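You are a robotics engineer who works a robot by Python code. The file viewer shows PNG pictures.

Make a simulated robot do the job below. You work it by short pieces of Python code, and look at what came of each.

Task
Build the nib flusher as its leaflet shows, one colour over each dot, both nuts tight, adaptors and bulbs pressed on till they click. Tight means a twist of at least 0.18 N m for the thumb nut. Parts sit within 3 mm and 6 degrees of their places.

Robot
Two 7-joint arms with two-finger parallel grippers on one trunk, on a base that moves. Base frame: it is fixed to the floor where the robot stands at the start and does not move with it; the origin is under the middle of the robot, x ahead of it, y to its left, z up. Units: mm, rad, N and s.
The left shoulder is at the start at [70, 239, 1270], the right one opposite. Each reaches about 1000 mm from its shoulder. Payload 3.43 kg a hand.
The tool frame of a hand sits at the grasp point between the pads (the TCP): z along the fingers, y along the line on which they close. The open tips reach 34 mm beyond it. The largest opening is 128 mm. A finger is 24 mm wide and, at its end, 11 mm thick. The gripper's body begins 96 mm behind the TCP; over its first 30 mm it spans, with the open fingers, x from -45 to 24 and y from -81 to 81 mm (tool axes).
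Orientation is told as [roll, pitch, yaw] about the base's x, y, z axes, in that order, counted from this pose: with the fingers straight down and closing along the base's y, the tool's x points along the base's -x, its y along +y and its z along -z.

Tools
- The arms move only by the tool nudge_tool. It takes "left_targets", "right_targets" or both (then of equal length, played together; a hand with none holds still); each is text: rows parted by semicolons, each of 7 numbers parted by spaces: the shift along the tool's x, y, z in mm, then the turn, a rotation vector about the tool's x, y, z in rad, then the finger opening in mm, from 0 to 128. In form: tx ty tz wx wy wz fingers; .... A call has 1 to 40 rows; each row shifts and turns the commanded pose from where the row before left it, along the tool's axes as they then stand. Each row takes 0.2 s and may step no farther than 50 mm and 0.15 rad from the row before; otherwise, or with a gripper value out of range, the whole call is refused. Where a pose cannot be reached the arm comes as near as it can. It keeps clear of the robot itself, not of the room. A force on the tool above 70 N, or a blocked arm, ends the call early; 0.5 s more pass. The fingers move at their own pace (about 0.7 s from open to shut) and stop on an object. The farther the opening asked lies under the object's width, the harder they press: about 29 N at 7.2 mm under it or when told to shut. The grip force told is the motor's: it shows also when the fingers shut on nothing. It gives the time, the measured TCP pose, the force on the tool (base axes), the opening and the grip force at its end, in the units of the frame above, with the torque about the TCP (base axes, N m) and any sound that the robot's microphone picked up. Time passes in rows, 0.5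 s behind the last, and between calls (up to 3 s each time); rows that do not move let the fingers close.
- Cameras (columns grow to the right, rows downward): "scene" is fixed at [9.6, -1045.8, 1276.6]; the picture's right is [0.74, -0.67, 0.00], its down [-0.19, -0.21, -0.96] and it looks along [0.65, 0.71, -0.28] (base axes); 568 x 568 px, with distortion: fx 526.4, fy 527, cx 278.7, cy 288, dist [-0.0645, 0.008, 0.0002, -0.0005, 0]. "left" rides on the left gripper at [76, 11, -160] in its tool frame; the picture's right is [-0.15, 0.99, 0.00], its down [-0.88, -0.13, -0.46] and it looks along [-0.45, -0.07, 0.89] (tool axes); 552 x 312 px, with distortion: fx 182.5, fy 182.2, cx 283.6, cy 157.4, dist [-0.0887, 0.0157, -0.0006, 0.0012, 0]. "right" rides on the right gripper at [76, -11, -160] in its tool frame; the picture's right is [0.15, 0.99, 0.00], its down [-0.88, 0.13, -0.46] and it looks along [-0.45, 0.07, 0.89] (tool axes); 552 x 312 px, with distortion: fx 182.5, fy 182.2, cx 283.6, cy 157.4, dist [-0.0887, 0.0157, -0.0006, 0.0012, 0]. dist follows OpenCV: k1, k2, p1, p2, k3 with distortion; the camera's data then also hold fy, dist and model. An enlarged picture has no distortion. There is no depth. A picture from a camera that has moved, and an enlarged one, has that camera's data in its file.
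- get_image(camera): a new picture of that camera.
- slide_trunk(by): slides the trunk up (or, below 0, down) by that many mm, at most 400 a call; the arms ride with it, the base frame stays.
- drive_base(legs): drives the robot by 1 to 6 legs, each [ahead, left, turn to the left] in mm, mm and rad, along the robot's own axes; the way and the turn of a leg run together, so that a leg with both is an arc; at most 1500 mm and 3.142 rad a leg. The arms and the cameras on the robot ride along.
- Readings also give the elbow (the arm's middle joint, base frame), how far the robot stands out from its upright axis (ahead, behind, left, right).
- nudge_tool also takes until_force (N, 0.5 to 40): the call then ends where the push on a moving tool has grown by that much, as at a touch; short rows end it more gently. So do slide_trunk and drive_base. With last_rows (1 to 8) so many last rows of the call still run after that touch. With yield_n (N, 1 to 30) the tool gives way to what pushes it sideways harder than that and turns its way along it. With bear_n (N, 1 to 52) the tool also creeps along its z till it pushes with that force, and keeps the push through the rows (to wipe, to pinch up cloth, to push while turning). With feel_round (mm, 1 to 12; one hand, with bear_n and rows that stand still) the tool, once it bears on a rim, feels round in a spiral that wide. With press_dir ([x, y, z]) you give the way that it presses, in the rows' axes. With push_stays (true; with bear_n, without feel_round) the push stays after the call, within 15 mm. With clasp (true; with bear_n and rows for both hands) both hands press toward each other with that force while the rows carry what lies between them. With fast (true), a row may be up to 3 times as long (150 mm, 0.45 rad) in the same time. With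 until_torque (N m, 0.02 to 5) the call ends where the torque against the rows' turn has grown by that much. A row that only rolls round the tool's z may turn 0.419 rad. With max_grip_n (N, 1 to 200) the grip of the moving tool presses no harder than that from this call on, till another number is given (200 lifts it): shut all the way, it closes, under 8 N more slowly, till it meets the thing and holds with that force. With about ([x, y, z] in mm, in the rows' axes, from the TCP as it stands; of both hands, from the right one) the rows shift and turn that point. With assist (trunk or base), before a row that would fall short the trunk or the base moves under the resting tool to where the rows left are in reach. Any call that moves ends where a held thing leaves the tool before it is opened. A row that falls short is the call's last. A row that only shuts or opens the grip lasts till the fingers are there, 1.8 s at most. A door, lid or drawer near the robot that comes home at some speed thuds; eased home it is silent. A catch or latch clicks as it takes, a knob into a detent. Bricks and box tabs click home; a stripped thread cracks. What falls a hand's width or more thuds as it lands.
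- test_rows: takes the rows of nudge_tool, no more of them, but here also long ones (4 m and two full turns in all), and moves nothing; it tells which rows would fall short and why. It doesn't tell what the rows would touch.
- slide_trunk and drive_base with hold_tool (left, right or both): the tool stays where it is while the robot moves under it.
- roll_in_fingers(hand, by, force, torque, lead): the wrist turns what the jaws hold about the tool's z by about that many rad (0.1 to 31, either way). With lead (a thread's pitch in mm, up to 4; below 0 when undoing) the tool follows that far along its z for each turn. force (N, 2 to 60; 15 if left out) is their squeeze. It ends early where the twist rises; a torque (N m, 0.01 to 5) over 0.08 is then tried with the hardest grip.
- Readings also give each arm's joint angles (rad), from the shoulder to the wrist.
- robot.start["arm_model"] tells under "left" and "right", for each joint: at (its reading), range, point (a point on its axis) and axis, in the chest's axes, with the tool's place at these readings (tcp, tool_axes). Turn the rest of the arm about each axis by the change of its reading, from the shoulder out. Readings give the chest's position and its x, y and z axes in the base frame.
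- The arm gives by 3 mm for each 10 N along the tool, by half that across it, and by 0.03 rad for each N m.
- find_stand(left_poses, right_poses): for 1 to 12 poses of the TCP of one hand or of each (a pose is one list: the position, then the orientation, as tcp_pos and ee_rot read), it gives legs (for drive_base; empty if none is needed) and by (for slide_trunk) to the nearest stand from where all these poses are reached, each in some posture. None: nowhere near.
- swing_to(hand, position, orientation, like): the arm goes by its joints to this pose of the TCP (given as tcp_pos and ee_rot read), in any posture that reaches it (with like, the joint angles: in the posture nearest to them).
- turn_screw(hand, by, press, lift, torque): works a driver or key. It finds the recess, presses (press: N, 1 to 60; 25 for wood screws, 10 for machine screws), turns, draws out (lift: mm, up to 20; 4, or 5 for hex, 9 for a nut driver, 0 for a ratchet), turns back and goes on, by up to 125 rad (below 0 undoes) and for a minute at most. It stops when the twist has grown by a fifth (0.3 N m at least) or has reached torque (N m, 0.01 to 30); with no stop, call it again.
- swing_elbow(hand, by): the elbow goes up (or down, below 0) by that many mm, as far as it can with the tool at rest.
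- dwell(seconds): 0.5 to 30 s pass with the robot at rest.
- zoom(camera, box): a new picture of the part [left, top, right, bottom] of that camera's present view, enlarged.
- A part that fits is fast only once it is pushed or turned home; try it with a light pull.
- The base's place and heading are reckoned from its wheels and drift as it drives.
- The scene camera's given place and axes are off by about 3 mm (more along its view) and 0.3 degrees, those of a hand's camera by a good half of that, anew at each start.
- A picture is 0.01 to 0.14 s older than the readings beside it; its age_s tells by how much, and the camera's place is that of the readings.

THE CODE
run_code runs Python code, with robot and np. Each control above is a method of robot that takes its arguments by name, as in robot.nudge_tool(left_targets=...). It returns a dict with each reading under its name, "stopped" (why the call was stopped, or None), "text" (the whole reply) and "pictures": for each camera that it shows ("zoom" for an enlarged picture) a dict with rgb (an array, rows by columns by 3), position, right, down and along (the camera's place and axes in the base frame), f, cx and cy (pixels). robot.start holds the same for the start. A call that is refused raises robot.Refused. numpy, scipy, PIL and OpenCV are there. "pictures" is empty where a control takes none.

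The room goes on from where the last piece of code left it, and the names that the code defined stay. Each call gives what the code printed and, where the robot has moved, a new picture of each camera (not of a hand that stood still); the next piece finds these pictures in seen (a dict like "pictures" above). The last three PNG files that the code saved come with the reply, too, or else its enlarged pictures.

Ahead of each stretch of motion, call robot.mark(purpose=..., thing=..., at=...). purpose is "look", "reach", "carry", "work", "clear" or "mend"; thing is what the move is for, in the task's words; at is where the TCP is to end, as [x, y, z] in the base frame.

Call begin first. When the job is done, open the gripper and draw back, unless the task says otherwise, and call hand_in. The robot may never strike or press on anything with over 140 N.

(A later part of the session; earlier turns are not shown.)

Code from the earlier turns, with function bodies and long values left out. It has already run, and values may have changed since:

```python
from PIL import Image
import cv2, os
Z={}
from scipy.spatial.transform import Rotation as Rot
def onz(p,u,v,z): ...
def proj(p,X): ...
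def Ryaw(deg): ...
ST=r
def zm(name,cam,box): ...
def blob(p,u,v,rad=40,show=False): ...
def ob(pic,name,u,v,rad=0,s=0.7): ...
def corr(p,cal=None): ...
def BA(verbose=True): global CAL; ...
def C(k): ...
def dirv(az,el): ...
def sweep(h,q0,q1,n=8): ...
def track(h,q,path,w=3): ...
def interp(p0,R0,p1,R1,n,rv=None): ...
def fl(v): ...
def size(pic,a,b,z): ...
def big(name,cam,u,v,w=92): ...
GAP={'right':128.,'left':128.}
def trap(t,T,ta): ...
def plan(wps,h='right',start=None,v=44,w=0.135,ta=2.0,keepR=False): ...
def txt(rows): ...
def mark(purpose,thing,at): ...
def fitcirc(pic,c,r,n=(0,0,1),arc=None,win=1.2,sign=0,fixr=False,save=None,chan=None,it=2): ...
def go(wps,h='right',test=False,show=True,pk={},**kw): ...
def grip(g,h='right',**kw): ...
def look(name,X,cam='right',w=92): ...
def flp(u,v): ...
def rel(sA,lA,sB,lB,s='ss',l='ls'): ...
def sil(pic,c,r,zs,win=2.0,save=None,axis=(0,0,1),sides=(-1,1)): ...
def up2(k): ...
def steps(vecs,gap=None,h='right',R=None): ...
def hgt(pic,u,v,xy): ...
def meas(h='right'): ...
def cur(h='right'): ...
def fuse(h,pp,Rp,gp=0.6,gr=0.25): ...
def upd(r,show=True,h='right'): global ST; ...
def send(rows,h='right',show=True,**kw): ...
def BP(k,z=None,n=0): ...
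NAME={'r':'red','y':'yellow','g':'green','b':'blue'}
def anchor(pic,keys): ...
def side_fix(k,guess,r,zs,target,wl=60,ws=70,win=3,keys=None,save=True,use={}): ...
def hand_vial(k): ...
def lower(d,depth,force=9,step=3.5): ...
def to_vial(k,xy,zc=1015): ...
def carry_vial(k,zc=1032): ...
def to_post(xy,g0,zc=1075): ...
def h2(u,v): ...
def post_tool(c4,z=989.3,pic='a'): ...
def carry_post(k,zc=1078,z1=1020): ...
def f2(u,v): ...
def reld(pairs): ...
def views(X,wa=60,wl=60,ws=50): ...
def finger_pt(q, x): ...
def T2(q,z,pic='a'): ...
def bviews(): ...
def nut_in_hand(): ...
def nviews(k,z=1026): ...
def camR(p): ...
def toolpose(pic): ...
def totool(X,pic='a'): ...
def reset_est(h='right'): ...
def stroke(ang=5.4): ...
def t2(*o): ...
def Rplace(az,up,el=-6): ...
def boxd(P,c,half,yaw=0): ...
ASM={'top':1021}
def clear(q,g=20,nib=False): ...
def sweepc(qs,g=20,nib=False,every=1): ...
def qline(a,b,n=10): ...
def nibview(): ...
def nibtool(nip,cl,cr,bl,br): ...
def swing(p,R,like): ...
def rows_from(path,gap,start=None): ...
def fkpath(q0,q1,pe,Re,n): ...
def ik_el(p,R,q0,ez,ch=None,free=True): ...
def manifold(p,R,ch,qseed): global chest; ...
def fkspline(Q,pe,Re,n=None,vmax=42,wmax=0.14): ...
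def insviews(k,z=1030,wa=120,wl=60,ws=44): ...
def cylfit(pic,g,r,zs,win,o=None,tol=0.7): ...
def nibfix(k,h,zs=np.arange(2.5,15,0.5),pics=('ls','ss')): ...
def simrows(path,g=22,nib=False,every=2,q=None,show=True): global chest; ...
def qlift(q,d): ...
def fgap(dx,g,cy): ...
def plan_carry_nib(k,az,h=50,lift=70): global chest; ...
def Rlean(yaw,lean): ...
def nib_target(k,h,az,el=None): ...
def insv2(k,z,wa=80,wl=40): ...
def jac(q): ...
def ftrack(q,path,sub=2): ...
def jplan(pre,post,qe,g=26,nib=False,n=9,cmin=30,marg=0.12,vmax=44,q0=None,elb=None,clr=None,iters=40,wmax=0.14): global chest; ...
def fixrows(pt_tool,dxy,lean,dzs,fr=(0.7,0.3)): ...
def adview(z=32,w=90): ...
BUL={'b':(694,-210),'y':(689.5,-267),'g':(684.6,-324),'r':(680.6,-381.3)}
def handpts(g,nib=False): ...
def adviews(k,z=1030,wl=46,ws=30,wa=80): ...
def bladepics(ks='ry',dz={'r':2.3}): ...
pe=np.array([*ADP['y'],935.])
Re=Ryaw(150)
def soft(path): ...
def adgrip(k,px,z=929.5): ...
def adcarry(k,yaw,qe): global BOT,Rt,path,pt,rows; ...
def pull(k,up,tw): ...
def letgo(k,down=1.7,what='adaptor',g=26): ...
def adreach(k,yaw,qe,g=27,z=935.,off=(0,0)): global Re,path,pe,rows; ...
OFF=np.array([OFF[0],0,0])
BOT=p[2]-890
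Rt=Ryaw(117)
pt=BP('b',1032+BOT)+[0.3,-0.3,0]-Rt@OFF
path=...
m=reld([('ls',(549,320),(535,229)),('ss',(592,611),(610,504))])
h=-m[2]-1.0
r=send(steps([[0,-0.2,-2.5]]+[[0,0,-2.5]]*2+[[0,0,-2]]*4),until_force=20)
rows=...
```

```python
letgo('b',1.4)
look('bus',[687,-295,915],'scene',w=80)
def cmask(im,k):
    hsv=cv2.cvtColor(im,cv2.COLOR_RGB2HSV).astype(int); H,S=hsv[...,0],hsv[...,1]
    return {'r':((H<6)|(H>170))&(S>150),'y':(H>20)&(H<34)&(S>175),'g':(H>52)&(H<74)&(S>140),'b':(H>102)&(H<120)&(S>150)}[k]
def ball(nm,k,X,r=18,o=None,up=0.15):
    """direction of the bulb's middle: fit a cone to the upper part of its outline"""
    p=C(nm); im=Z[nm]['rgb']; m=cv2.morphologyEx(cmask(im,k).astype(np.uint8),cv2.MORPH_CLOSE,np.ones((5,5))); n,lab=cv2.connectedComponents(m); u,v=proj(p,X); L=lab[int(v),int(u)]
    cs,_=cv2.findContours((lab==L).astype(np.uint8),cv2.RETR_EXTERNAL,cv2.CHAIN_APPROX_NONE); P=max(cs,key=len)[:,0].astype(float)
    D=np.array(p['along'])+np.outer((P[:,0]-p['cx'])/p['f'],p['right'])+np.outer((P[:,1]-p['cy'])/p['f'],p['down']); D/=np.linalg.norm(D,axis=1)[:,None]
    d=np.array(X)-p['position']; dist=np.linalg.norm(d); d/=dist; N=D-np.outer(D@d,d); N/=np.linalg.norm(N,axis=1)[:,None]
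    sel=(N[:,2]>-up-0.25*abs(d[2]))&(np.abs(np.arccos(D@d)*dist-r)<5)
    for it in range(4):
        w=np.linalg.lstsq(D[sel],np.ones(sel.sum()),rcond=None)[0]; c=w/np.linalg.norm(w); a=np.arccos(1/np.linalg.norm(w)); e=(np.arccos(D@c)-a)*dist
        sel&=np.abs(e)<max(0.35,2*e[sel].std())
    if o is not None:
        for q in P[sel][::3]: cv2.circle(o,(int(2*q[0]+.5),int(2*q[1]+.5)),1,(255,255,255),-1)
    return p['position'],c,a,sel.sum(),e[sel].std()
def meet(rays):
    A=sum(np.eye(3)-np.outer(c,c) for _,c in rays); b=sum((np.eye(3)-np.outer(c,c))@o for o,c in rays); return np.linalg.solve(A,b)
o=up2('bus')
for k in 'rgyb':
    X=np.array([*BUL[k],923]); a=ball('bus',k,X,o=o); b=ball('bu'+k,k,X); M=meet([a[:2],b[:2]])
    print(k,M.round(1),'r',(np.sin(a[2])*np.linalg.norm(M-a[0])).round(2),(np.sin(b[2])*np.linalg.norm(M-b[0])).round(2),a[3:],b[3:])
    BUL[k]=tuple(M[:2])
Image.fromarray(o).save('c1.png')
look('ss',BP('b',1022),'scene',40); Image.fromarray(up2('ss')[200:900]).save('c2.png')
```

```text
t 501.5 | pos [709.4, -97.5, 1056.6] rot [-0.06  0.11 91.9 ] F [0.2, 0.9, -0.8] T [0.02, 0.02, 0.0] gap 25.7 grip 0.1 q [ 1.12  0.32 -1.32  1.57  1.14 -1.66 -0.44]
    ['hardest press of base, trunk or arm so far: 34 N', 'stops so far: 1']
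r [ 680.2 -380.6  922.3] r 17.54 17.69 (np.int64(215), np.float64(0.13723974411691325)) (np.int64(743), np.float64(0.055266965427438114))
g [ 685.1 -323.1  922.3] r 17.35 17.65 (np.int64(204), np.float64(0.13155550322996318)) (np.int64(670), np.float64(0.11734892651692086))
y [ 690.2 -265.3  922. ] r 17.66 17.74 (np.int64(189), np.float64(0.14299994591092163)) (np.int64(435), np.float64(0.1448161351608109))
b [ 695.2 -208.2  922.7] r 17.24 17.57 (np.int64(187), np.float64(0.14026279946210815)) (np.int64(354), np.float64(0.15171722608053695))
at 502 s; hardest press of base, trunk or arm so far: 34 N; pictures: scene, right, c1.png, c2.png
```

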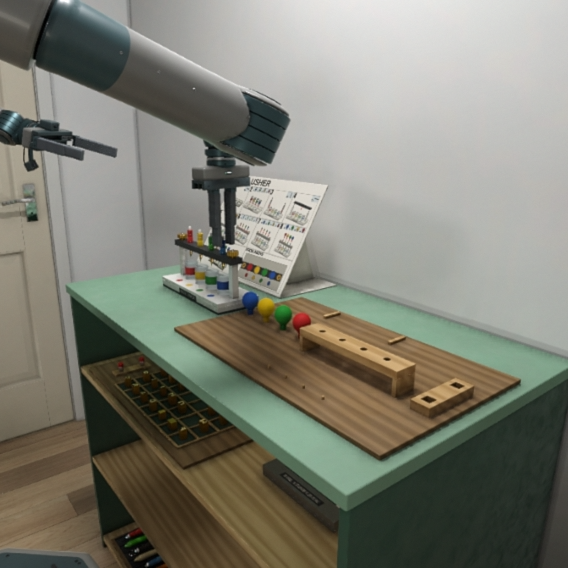

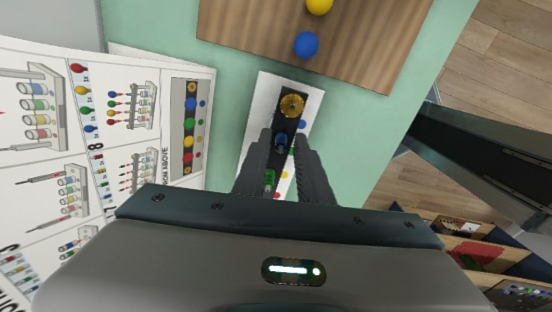

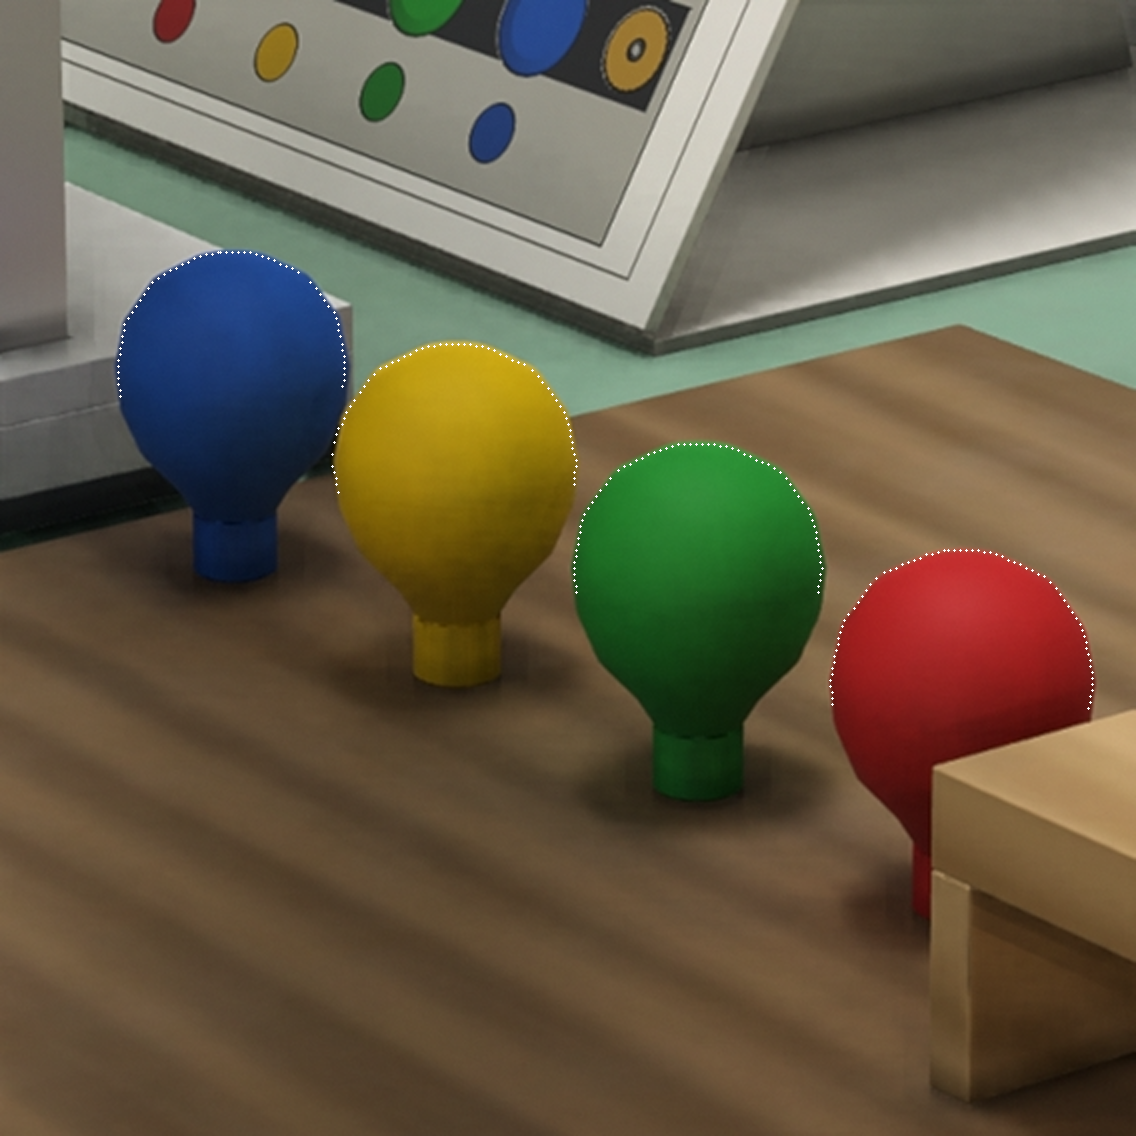

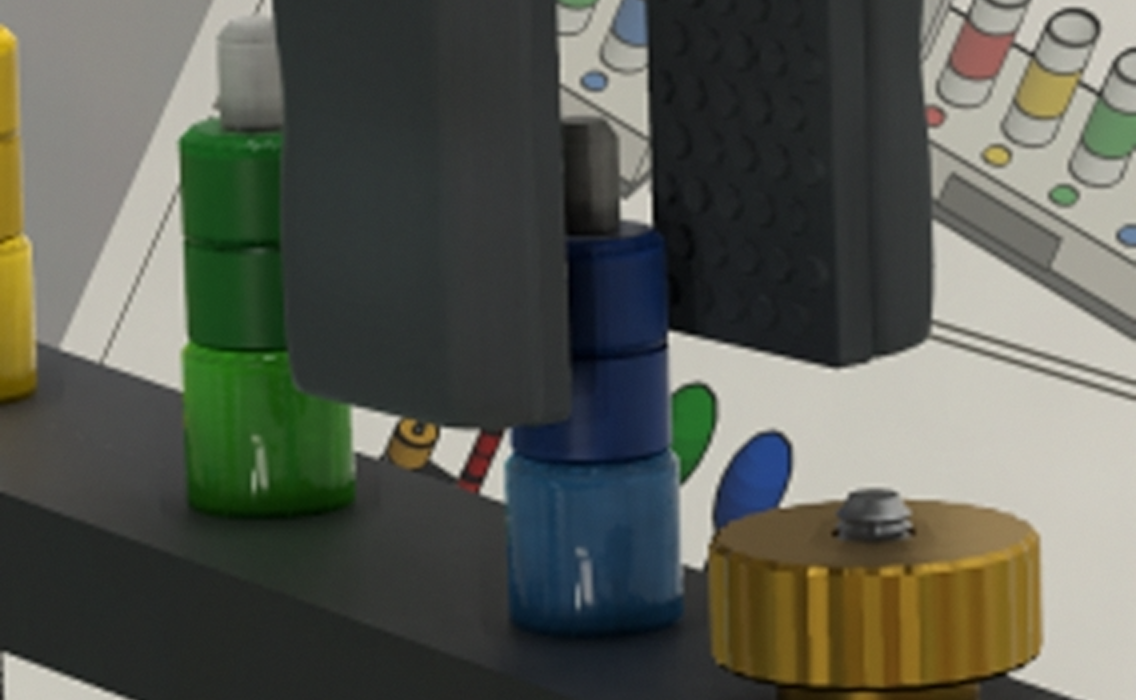

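```python
ASM['top']=1044
def clr2(q,g=54,held=False):
    o=clear(q,g,held)[0]; o['small']=999; return np.array(list(o.values()))
def bureach(k,lift=32,g=54,g0=None,z=953.):
    global pe,Re,rows,path
    p,R=cur(); Re=Ryaw(86); pe=np.array([*BUL[k],z]); q0=np.array(ST['right_joint angles'])
    path=jplan([(p+[0,0,lift*.47],R),(p+[0,-2,lift],R)],[(pe+[0,0,56],Re),(pe+[0,0,28],Re),(pe,Re)],[1.0,0.7,-1.3,1.6,1.15,-1.4,-0.6],clr=lambda q:clr2(q,g),cmin=30)
    rows=rows_from(soft(path),g); rows[:2,6]=GAP['right']; rows[2:5,6]=np.linspace(GAP['right'],g,4)[1:] if abs(g-GAP['right'])>9 else GAP['right']
    if abs(g-GAP['right'])<=9: rows[:,6]=GAP['right']
    print(len(rows),robot.test_rows(right_targets=txt(rows))['text'])
bureach('r')
```

```text
cost 1.13 rows 12 margin 0.3
[ 710.  -98. 1065.] zax [ 0. -0. -1.] q [ 1.13  0.32 -1.31  1.58  1.15 -1.67 -0.43] elb 1284 clear 1 14
[ 710. -102. 1090.] zax [ 0. -0. -1.] q [ 1.16  0.34 -1.29  1.61  1.18 -1.71 -0.42] elb 1296 clear 1 22
[ 710. -136. 1070.] zax [-0.01  0.01 -1.  ] q [ 1.13  0.41 -1.29  1.62  1.18 -1.67 -0.46] elb 1287 clear 1 18
[ 711. -174. 1057.] zax [-0.02  0.   -1.  ] q [ 1.11  0.47 -1.29  1.63  1.18 -1.65 -0.5 ] elb 1284 clear 1 19
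[ 713. -212. 1048.] zax [-0.01  0.01 -1.  ] q [ 1.08  0.55 -1.28  1.64  1.18 -1.61 -0.54] elb 1283 clear 1 46
[ 709. -250. 1036.] zax [-0.01  0.01 -1.  ] q [ 1.06  0.62 -1.27  1.66  1.18 -1.58 -0.58] elb 1282 clear 2 62
[ 704. -288. 1026.] zax [-0.01  0.01 -1.  ] q [ 1.04  0.7  -1.27  1.67  1.18 -1.55 -0.62] elb 1283 clear 2 52
[ 696. -326. 1018.] zax [-0.01  0.01 -1.  ] q [ 1.01  0.77 -1.26  1.69  1.18 -1.52 -0.65] elb 1286 clear 2 45
[ 686. -364. 1012.] zax [-0.  0. -1.] q [ 0.99  0.84 -1.26  1.7   1.18 -1.49 -0.69] elb 1291 clear 2 41
[ 680. -383.  989.] zax [-0. -0. -1.] q [ 0.95  0.86 -1.26  1.68  1.16 -1.44 -0.72] elb 1286 clear 2 23
[ 681. -380.  962.] zax [-0.  0. -1.] q [ 0.92  0.84 -1.28  1.64  1.13 -1.39 -0.73] elb 1273 clear 2 17
[ 680. -381.  953.] zax [ 0. -0. -1.] q [ 0.91  0.84 -1.28  1.62  1.12 -1.38 -0.74] elb 1270 clear 2 17
14 every row is in reach
at 502 s; hardest press of base, trunk or arm so far: 34 N; pictures: scene
```

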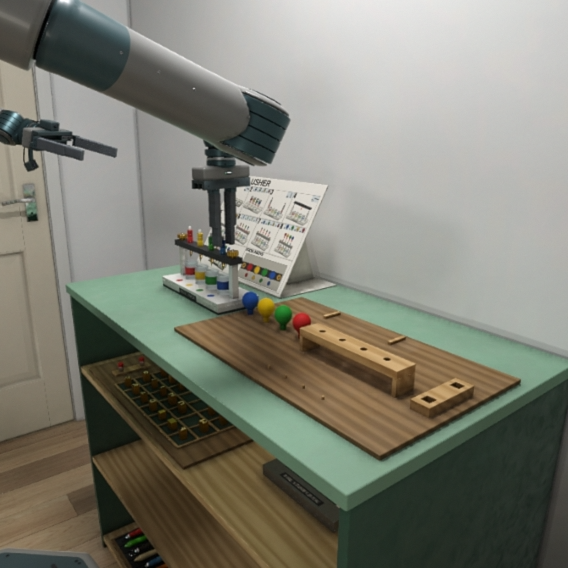

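```python
HELD=[[0,0,34]]
def clr2(q,g=54,held=True):
    o=clear(q,g,held)[0]; o['small']=999; return np.array(list(o.values()))
bureach('r')
```

```text
cost 0.17 rows 12 margin 0.3
[ 710.  -97. 1066.] zax [ 0. -0. -1.] q [ 1.13  0.32 -1.31  1.58  1.15 -1.67 -0.43] elb 1284 clear 1 -8
[ 710. -101. 1093.] zax [ 0.  0. -1.] q [ 1.16  0.34 -1.29  1.61  1.18 -1.71 -0.42] elb 1297 clear 1 18
[ 709. -139. 1104.] zax [ 0.01  0.03 -1.  ] q [ 1.16  0.43 -1.26  1.67  1.21 -1.7  -0.47] elb 1303 clear 1 30
[ 708. -179. 1100.] zax [ 0.    0.03 -1.  ] q [ 1.15  0.51 -1.25  1.71  1.23 -1.68 -0.51] elb 1302 clear 1 33
[ 705. -218. 1087.] zax [-0.    0.03 -1.  ] q [ 1.12  0.59 -1.24  1.72  1.23 -1.66 -0.55] elb 1300 clear 1 50
[ 701. -255. 1072.] zax [-0.01  0.02 -1.  ] q [ 1.09  0.66 -1.24  1.73  1.22 -1.63 -0.58] elb 1297 clear 1 84
[ 696. -292. 1056.] zax [-0.01  0.02 -1.  ] q [ 1.06  0.72 -1.24  1.73  1.22 -1.6  -0.62] elb 1296 clear 2 82
[ 690. -329. 1039.] zax [-0.01  0.01 -1.  ] q [ 1.03  0.79 -1.24  1.73  1.2  -1.56 -0.65] elb 1294 clear 2 65
[ 684. -364. 1021.] zax [-0.01  0.   -1.  ] q [ 0.99  0.85 -1.24  1.72  1.19 -1.51 -0.69] elb 1294 clear 2 46
[ 680. -382.  990.] zax [-0.  0. -1.] q [ 0.95  0.86 -1.25  1.68  1.16 -1.44 -0.72] elb 1285 clear 2 16
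[ 680. -380.  962.] zax [-0.  0. -1.] q [ 0.91  0.84 -1.27  1.64  1.13 -1.4  -0.73] elb 1272 clear 2 -12
[ 680. -381.  953.] zax [ 0. -0. -1.] q [ 0.9   0.84 -1.27  1.62  1.12 -1.38 -0.74] elb 1268 clear 2 -17
14 every row is in reach
at 502 s; hardest press of base, trunk or arm so far: 34 N; pictures: scene
```

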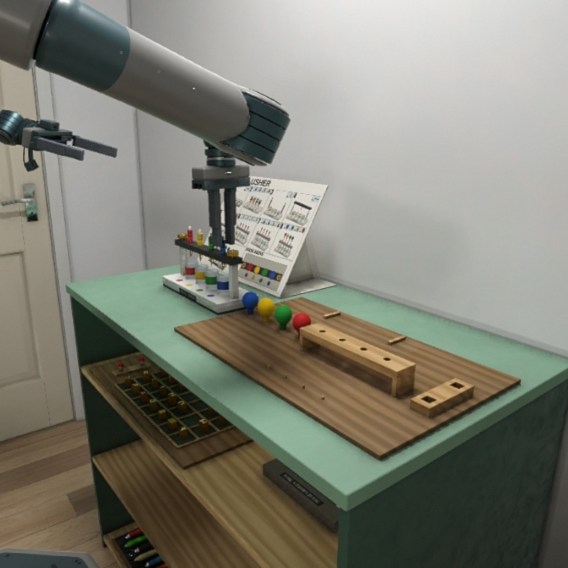

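```python
mark('reach','red bulb',pe)
send(rows)
print(cur()[0]-pe)
def buview(k):
    X=np.array([*BUL[k],922.3]); look('a',X,w=130); o=up2('a'); b=ball('a',k,X,o=o,up=1)
    M=b[0]+b[1]*(922.3-b[0][2])/b[1][2]; t=totool(M); print('bulb in tool',t,'r',np.sin(b[2])*np.linalg.norm(M-b[0]),b[3:])
    pp,RR=toolpose('a'); u,v=proj(C('a'),pp+RR@[0,0,t[2]]); cv2.circle(o,(int(2*u+.5),int(2*v+.5)),3,(255,0,255),-1)
    u,v=proj(C('a'),M); cv2.circle(o,(int(2*u+.5),int(2*v+.5)),3,(255,255,255),-1)
    Image.fromarray(o).save('c1.png'); return t
t=buview('r')
```

```text
t 505.3 | pos [680.2, -379.4, 952.4] rot [ 0.23 -0.06 86.4 ] F [0.6, 0.1, 0.0] T [-0.02, 0.0, 0.0] gap 53.7 grip 0.0 q [ 0.91  0.83 -1.28  1.61  1.13 -1.37 -0.75]
    ['hardest press of base, trunk or arm so far: 34 N', 'stops so far: 1']
[ 0.03  0.84 -0.42]
bulb in tool [ 1.67 -0.35 29.48] r 17.6674818196658 (np.int64(381), np.float64(0.2555841686042495))
at 505 s; hardest press of base, trunk or arm so far: 34 N; pictures: scene, right, c1.png
```

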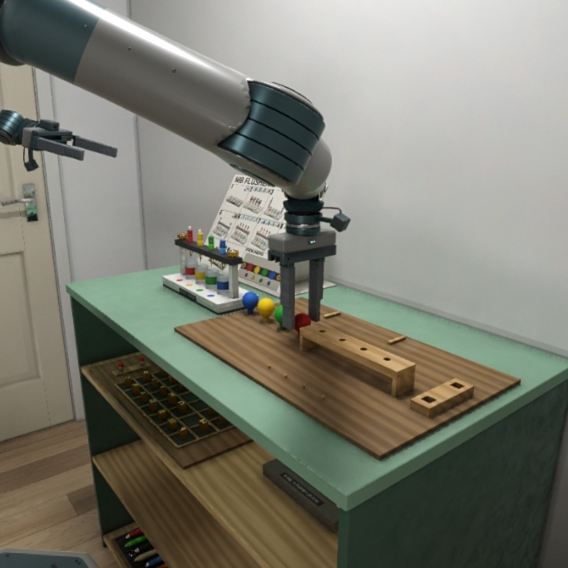

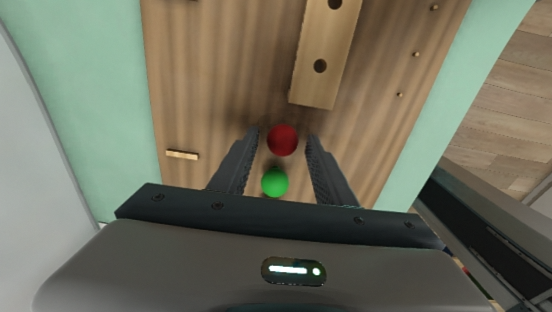

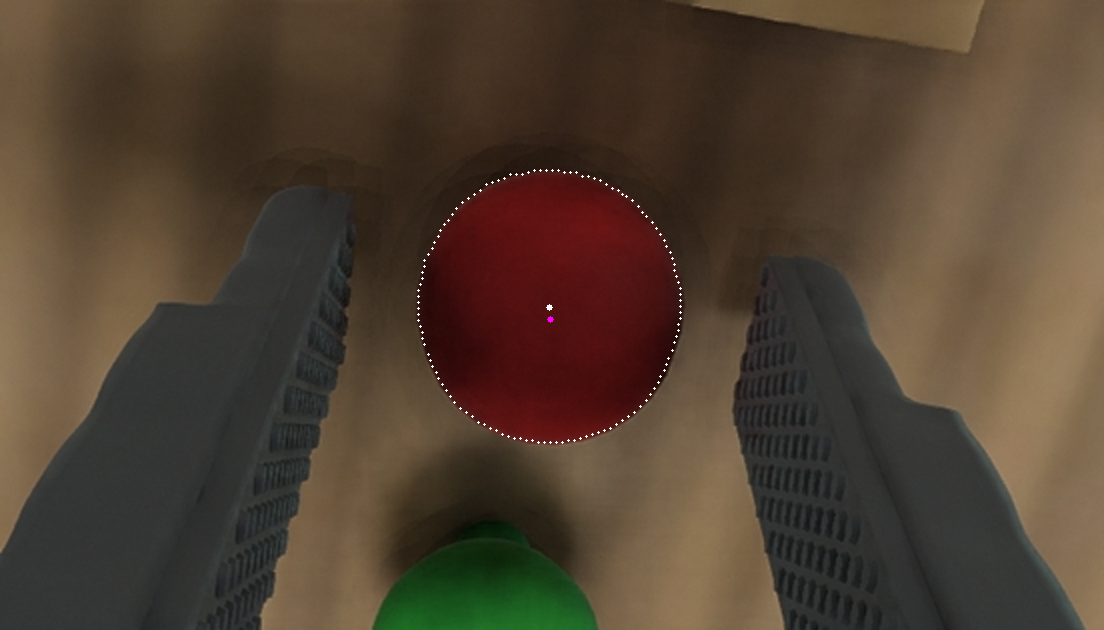

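```python
def bugrip(k,t):
    dz=t[2]-21.5
    mark('reach',NAME[k]+' bulb',cur()[0]+cur()[1]@[t[0],t[1],dz])
    send([[t[0]*.6,t[1]*.7,dz*.5,0,0,0,49],[t[0]*.3,t[1]*.3,dz*.5,0,0,0,43],[0,0,0,0,0,0,43],[0,0,0,0,0,0,20]])
    look('ss',[*BUL[k],915],'scene',50); Image.fromarray(up2('ss')[150:1000]).save('c2.png')
    return buview(k)
t=bugrip('r',t)
```

```text
t 506.5 | pos [680.7, -380.5, 945.8] rot [ 0.34  0.06 86.4 ] F [-0.1, 1.0, 0.1] T [0.0, 0.01, 0.01] gap 34.2 grip 28.5 q [ 0.91  0.82 -1.29  1.6   1.13 -1.37 -0.76]
    ['hardest press of base, trunk or arm so far: 34 N', 'stops so far: 1']
bulb in tool [ 0.92  0.02 23.  ] r 17.847880983472578 (np.int64(354), np.float64(0.21167601713210688))
at 507 s; hardest press of base, trunk or arm so far: 34 N; pictures: scene, right, c2.png, c1.png
```

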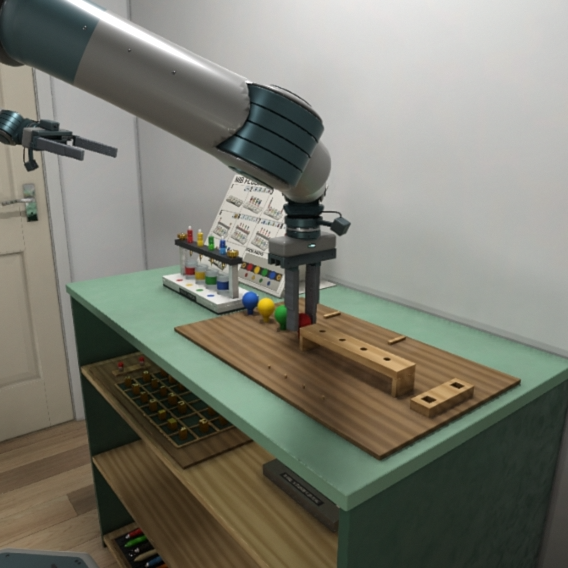

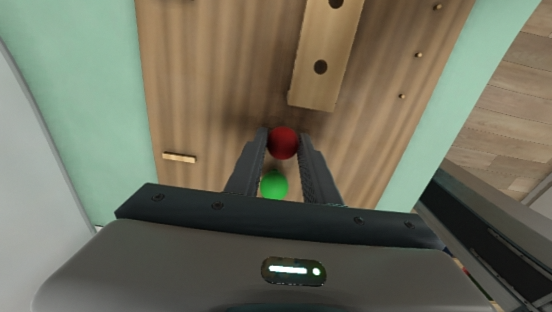

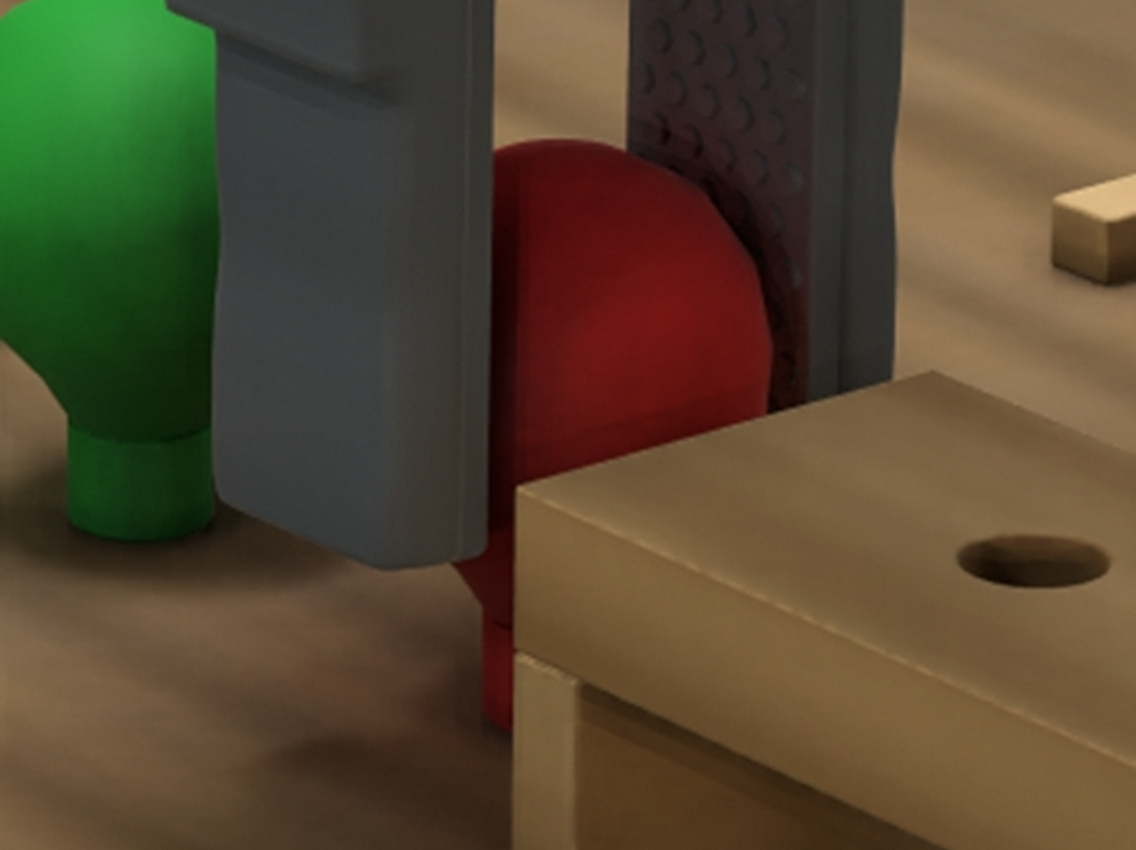

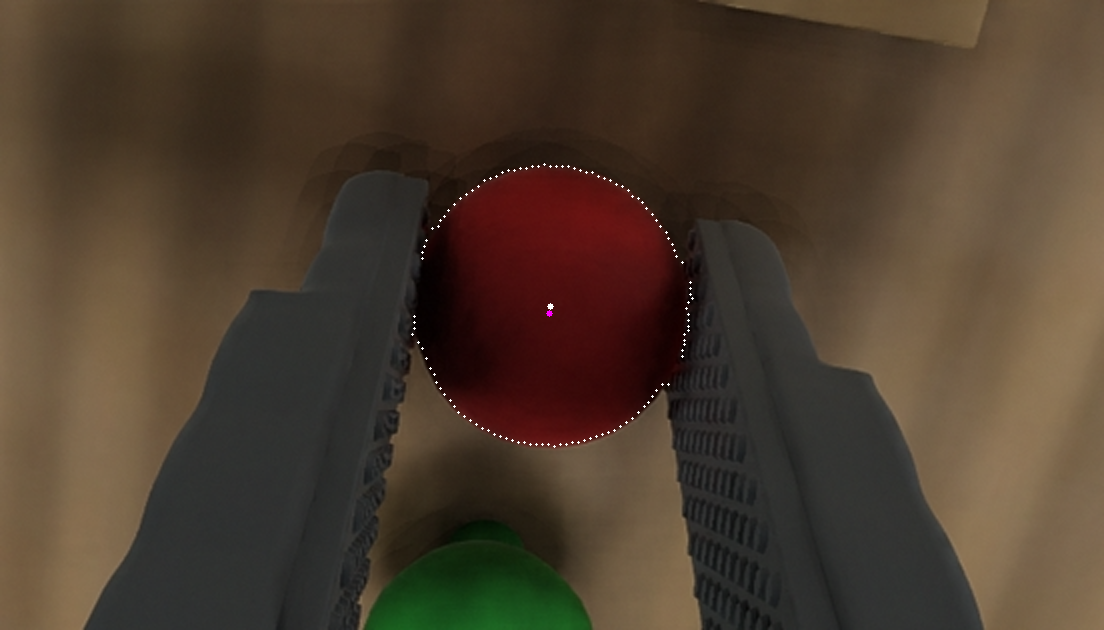

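```python
def bucarry(k,t,yaw=90,lift=62):
    global BOT,pt,Rt,rows,path,HELD,Rp
    p,R=cur(); BOT=p[2]-890; Rt=Rot.from_euler('z',yaw-86.4,degrees=True).as_matrix()@R; pt=BP(k,1050+BOT)+[0.4,-0.6,0]-Rt@[t[0],0,0]
    HELD=[[x,y,BOT] for x,y in ((7,0),(-7,0),(0,7),(0,-7))]+[[18,0,BOT-32],[-18,0,BOT-32]]
    path=jplan([(p+[0,0,lift*.48],R),(p+[0,0,lift],R)],[(pt+[0,-4,27],Rt),(pt+[0,0,13],Rt),(pt,Rt)],[1.25,0.1,-1.35,1.35,1.2,-1.7,-0.4],clr=lambda q:clr2(q,35),cmin=28)
    rows=rows_from(soft(path),20); print(len(rows),robot.test_rows(right_targets=txt(rows))['text'])
bucarry('r',t)
```

```text
cost 0.42 rows 16 margin 0.29
[ 681. -380.  955.] zax [-0.  0. -1.] q [ 0.92  0.83 -1.28  1.61  1.13 -1.38 -0.75] elb 1271 clear 2 -14
[ 680. -382.  983.] zax [-0. -0. -1.] q [ 0.95  0.85 -1.27  1.66  1.16 -1.43 -0.73] elb 1284 clear 2 -12
[ 686. -369. 1018.] zax [-0.  0. -1.] q [ 1.    0.85 -1.25  1.7   1.19 -1.49 -0.7 ] elb 1295 clear 2 23
[ 704. -334. 1033.] zax [ 0.    0.01 -1.  ] q [ 1.03  0.77 -1.25  1.67  1.2  -1.53 -0.67] elb 1295 clear 2 38
[ 721. -299. 1049.] zax [ 0.01  0.03 -1.  ] q [ 1.07  0.71 -1.24  1.64  1.21 -1.56 -0.64] elb 1296 clear 2 55
[ 737. -263. 1064.] zax [ 0.03  0.04 -1.  ] q [ 1.1   0.63 -1.24  1.61  1.2  -1.57 -0.61] elb 1299 clear 2 72
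[ 750. -226. 1078.] zax [ 0.04  0.05 -1.  ] q [ 1.13  0.56 -1.24  1.57  1.2  -1.59 -0.58] elb 1302 clear 1 51
[ 761. -188. 1092.] zax [ 0.05  0.06 -1.  ] q [ 1.16  0.48 -1.24  1.53  1.2  -1.6  -0.55] elb 1306 clear 1 24
[ 766. -148. 1104.] zax [ 0.05  0.06 -1.  ] q [ 1.18  0.4  -1.24  1.5   1.19 -1.62 -0.52] elb 1310 clear 1 32
[ 765. -107. 1113.] zax [ 0.04  0.06 -1.  ] q [ 1.21  0.32 -1.25  1.45  1.2  -1.64 -0.49] elb 1315 clear 1 35
[ 760.  -66. 1121.] zax [ 0.03  0.06 -1.  ] q [ 1.23  0.24 -1.26  1.41  1.2  -1.66 -0.47] elb 1320 clear 1 33
[ 752.  -25. 1128.] zax [ 0.02  0.05 -1.  ] q [ 1.24  0.16 -1.27  1.36  1.2  -1.68 -0.44] elb 1325 clear 1 33
[ 742.   16. 1131.] zax [ 0.01  0.03 -1.  ] q [ 1.25  0.07 -1.28  1.31  1.2  -1.7  -0.41] elb 1329 clear 1 36
[ 730.   55. 1137.] zax [-0.    0.01 -1.  ] q [ 1.27 -0.03 -1.3   1.24  1.2  -1.72 -0.38] elb 1336 clear 1 42
[ 728.   68. 1115.] zax [-0.  0. -1.] q [ 1.25 -0.06 -1.32  1.19  1.17 -1.69 -0.38] elb 1327 clear 1 20
[ 728.   68. 1105.] zax [-0. -0. -1.] q [ 1.24 -0.06 -1.33  1.19  1.17 -1.68 -0.39] elb 1322 clear 1 10
18 every row is in reach
at 507 s; hardest press of base, trunk or arm so far: 34 N; pictures: scene
```

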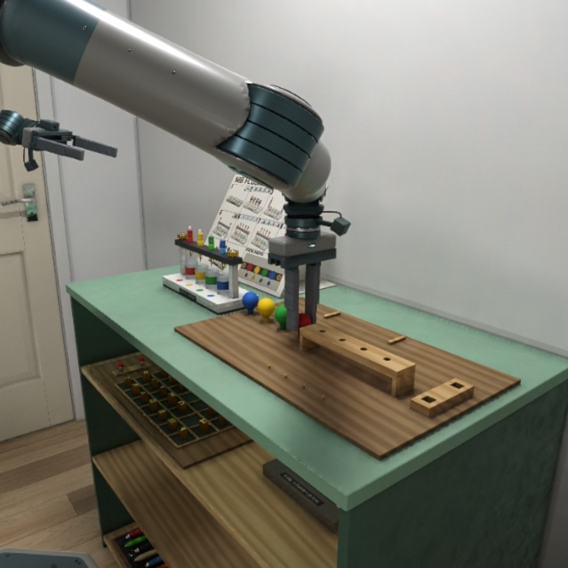

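```python
mark('carry','red bulb',pt-[0,0,16])
send(rows)
print(cur()[0]-pt)
def buviews(k,z=1056,wl=74,ws=40):
    X=BP(k,z); look('ls',X,'left',wl); look('ss',X,'scene',ws)
    Image.fromarray(up2('ls')[::-1,::-1]).save('c2.png'); Image.fromarray(up2('ss')).save('c3.png')
buviews('r',1064,wl=84)
```

```text
t 511.0 | pos [728.3, 68.0, 1105.4] rot [-0.06 -0.23 89.95] F [0.9, 0.1, -0.6] T [-0.02, 0.0, 0.02] gap 34.1 grip 29.1 q [ 1.22 -0.05 -1.31  1.21  1.14 -1.68 -0.39]
    ['hardest press of base, trunk or arm so far: 34 N', 'stops so far: 1']
[0.15 0.04 0.14]
at 511 s; hardest press of base, trunk or arm so far: 34 N; pictures: scene, right, c2.png, c3.png
```

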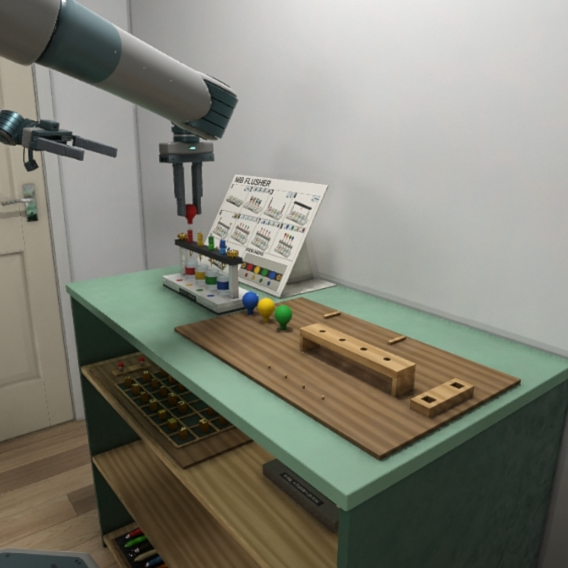

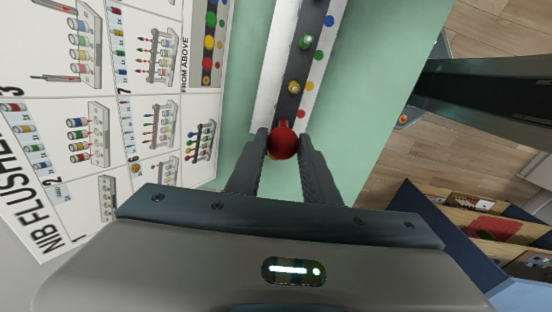

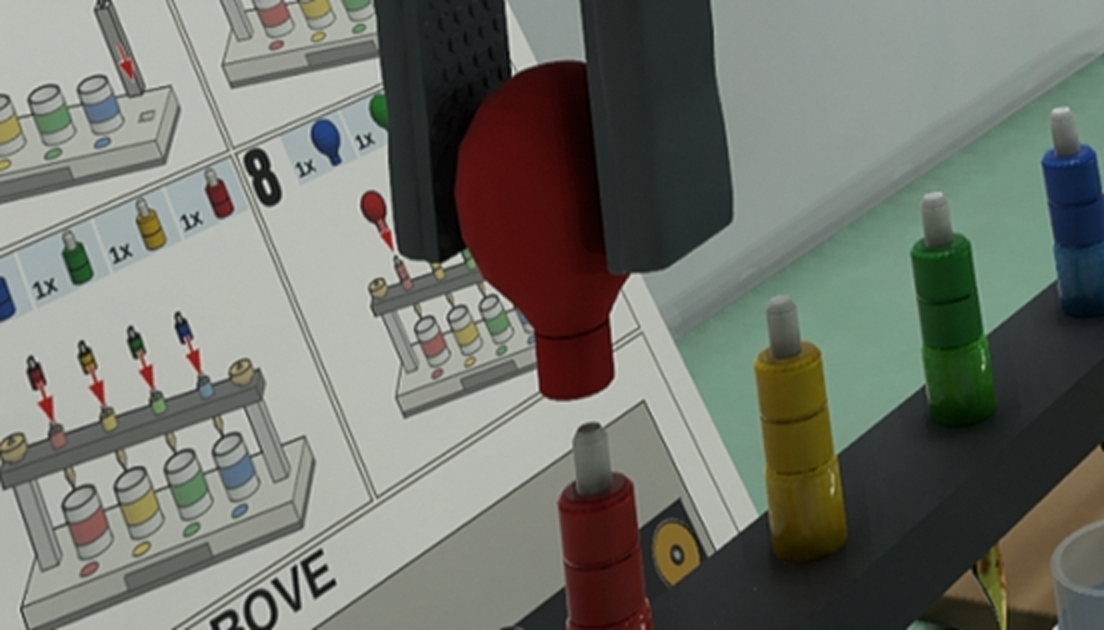

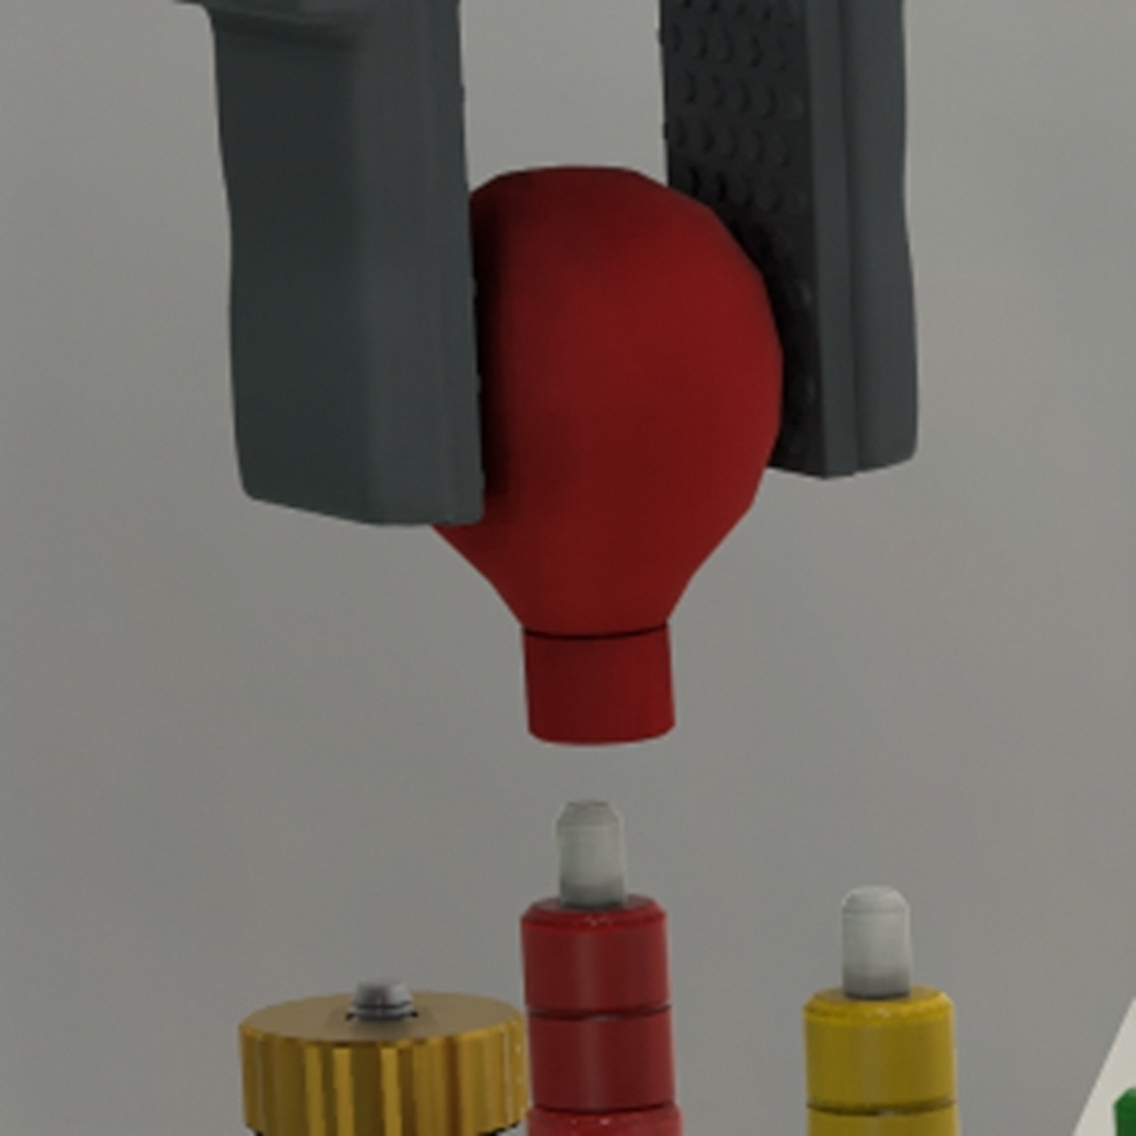

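```python
def bufix(k,lt,lh,st,sh):
    m=reld([('ls',lt,lh),('ss',st,sh)])
    A=[];b=[]
    for nm,q in (('ls',f2(*lh)),('ss',h2(*sh))):
        p=C(nm); N=onz(p,*q,0); X0=BP(k,1050); d=N-p['position']; d/=np.linalg.norm(d); N=p['position']+d*((X0-p['position'])@d)
        e=np.array([d[1],-d[0],0]); e/=np.linalg.norm(e); r=ball(nm,k,N+[0,0,32.3],up=0.3)
        # keep only outline points on a circle of the known size
        Cc=r[0]+r[1]*((N+[0,0,32.3]-r[0])@r[1]); print(nm,'middle off',round((Cc-N)@e,2),'height',round(Cc[2]-N[2],1),'r',round(np.sin(r[2])*np.linalg.norm(Cc-r[0]),2),r[3:])
        A.append(e[:2]); b.append((Cc-N)@e/32.3)
    ln=np.linalg.solve(A,b); print('lean',np.degrees(ln)); return m,ln
m,ln=bufix('r',(589,428),(577,384),(589,805),(602,730))
Im=Z['ss']; print(np.degrees(np.arctan2(*(proj(C('ss'),BP('r',1040))-proj(C('ss'),BP('r',1070))))))
```

```text
target [ 726.91   65.05 1043.66] [0.2, 0.2] held [ 728.6    64.93 1050.2 ] [0.0, 0.0] move [-1.69  0.13 -6.54]
ls middle off -0.46 height 32.2 r 17.37 (np.int64(118), np.float64(0.1830520241624932))
ss middle off 0.18 height 32.0 r 17.67 (np.int64(236), np.float64(0.16430692298436406))
lean [0.67 0.46]
3.0353489760381853
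at 511 s; hardest press of base, trunk or arm so far: 34 N; pictures: none, as the robot has not moved
```

```python
h=-m[2]-1.0
send(steps([[m[0]*.7,m[1]*.7,-h*.35],[m[0]*.3,m[1]*.3,-h*.4],[0,0,-h*.25]]),until_force=3)
buviews('r',1043,wl=48,ws=26)
```

```text
t 511.9 | pos [726.9, 68.4, 1099.5] rot [-0.06 -0.23 89.95] F [0.0, 0.6, -0.8] T [0.0, -0.01, 0.0] gap 34.1 grip 29.3 q [ 1.21 -0.05 -1.31  1.21  1.14 -1.68 -0.38]
    ['hardest press of base, trunk or arm so far: 34 N', 'stops so far: 1']
at 512 s; hardest press of base, trunk or arm so far: 34 N; pictures: scene, right, c2.png, c3.png
```

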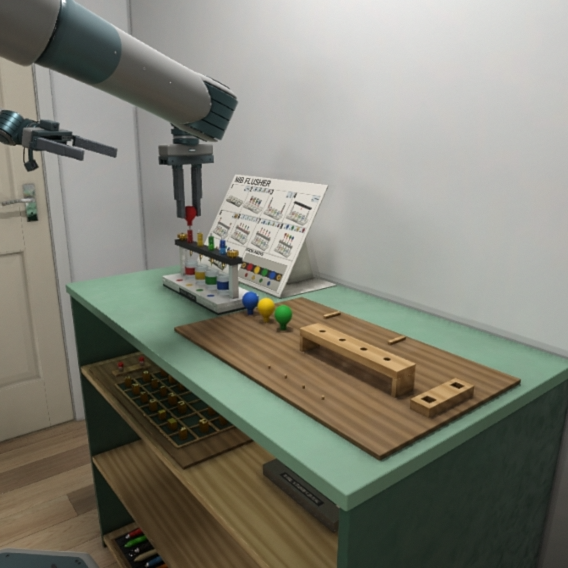

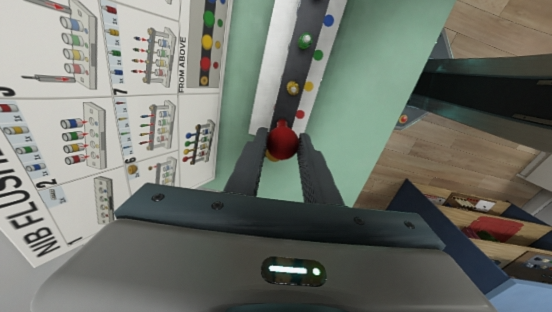

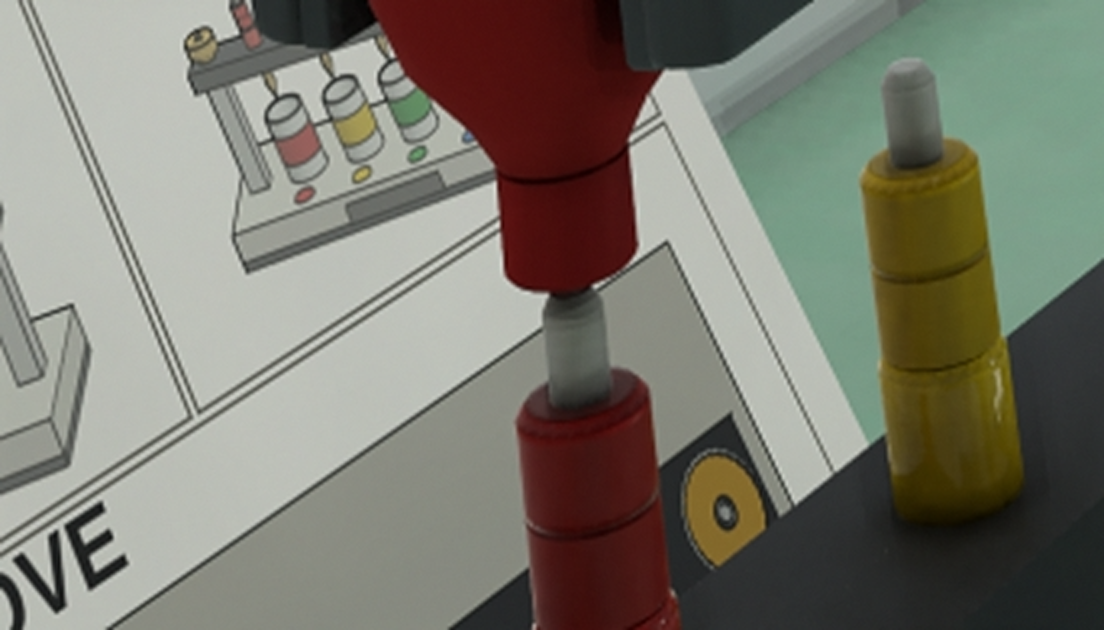

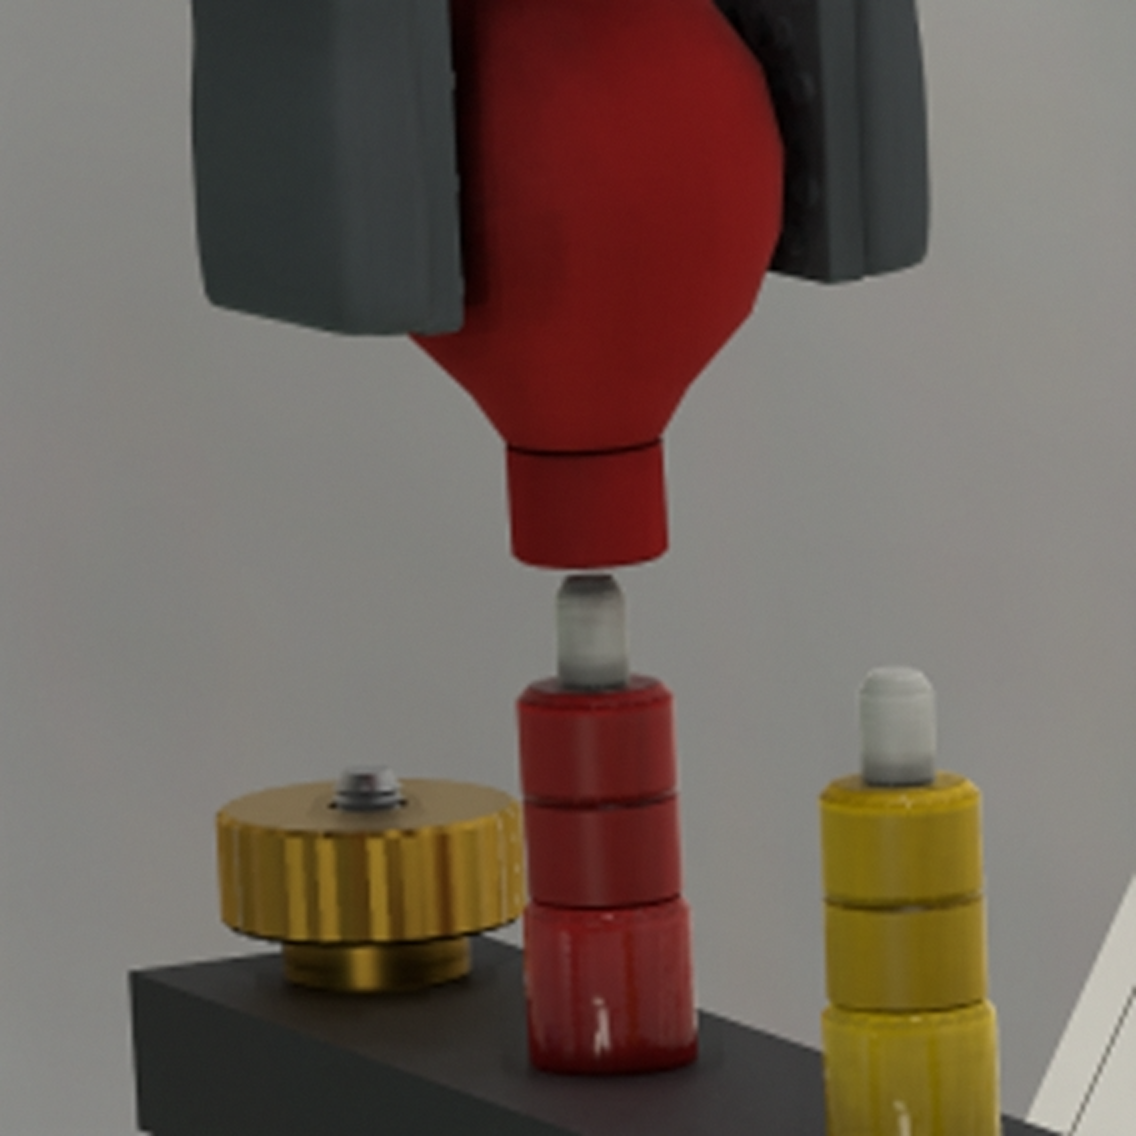

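```python
mark('work','red bulb',cur()[0]-[0,0,11])
r=send(steps([[0,0,-2.5]]*4+[[0,0,-2]]*4),until_force=20)
buviews('r',1038,wl=56,ws=30)
```

```text
t 514.0 | pos [725.8, 68.2, 1089.1] rot [-0.23 -0.34 90.01] F [-0.8, 0.5, 16.7] T [0.01, -0.01, 0.01] gap 34.1 grip 29.1 q [ 1.2  -0.05 -1.32  1.19  1.12 -1.66 -0.39]
    ['heard: snap', 'hardest press of base, trunk or arm so far: 34 N', 'stops so far: 1']
at 514 s; hardest press of base, trunk or arm so far: 34 N; pictures: scene, right, c2.png, c3.png
```

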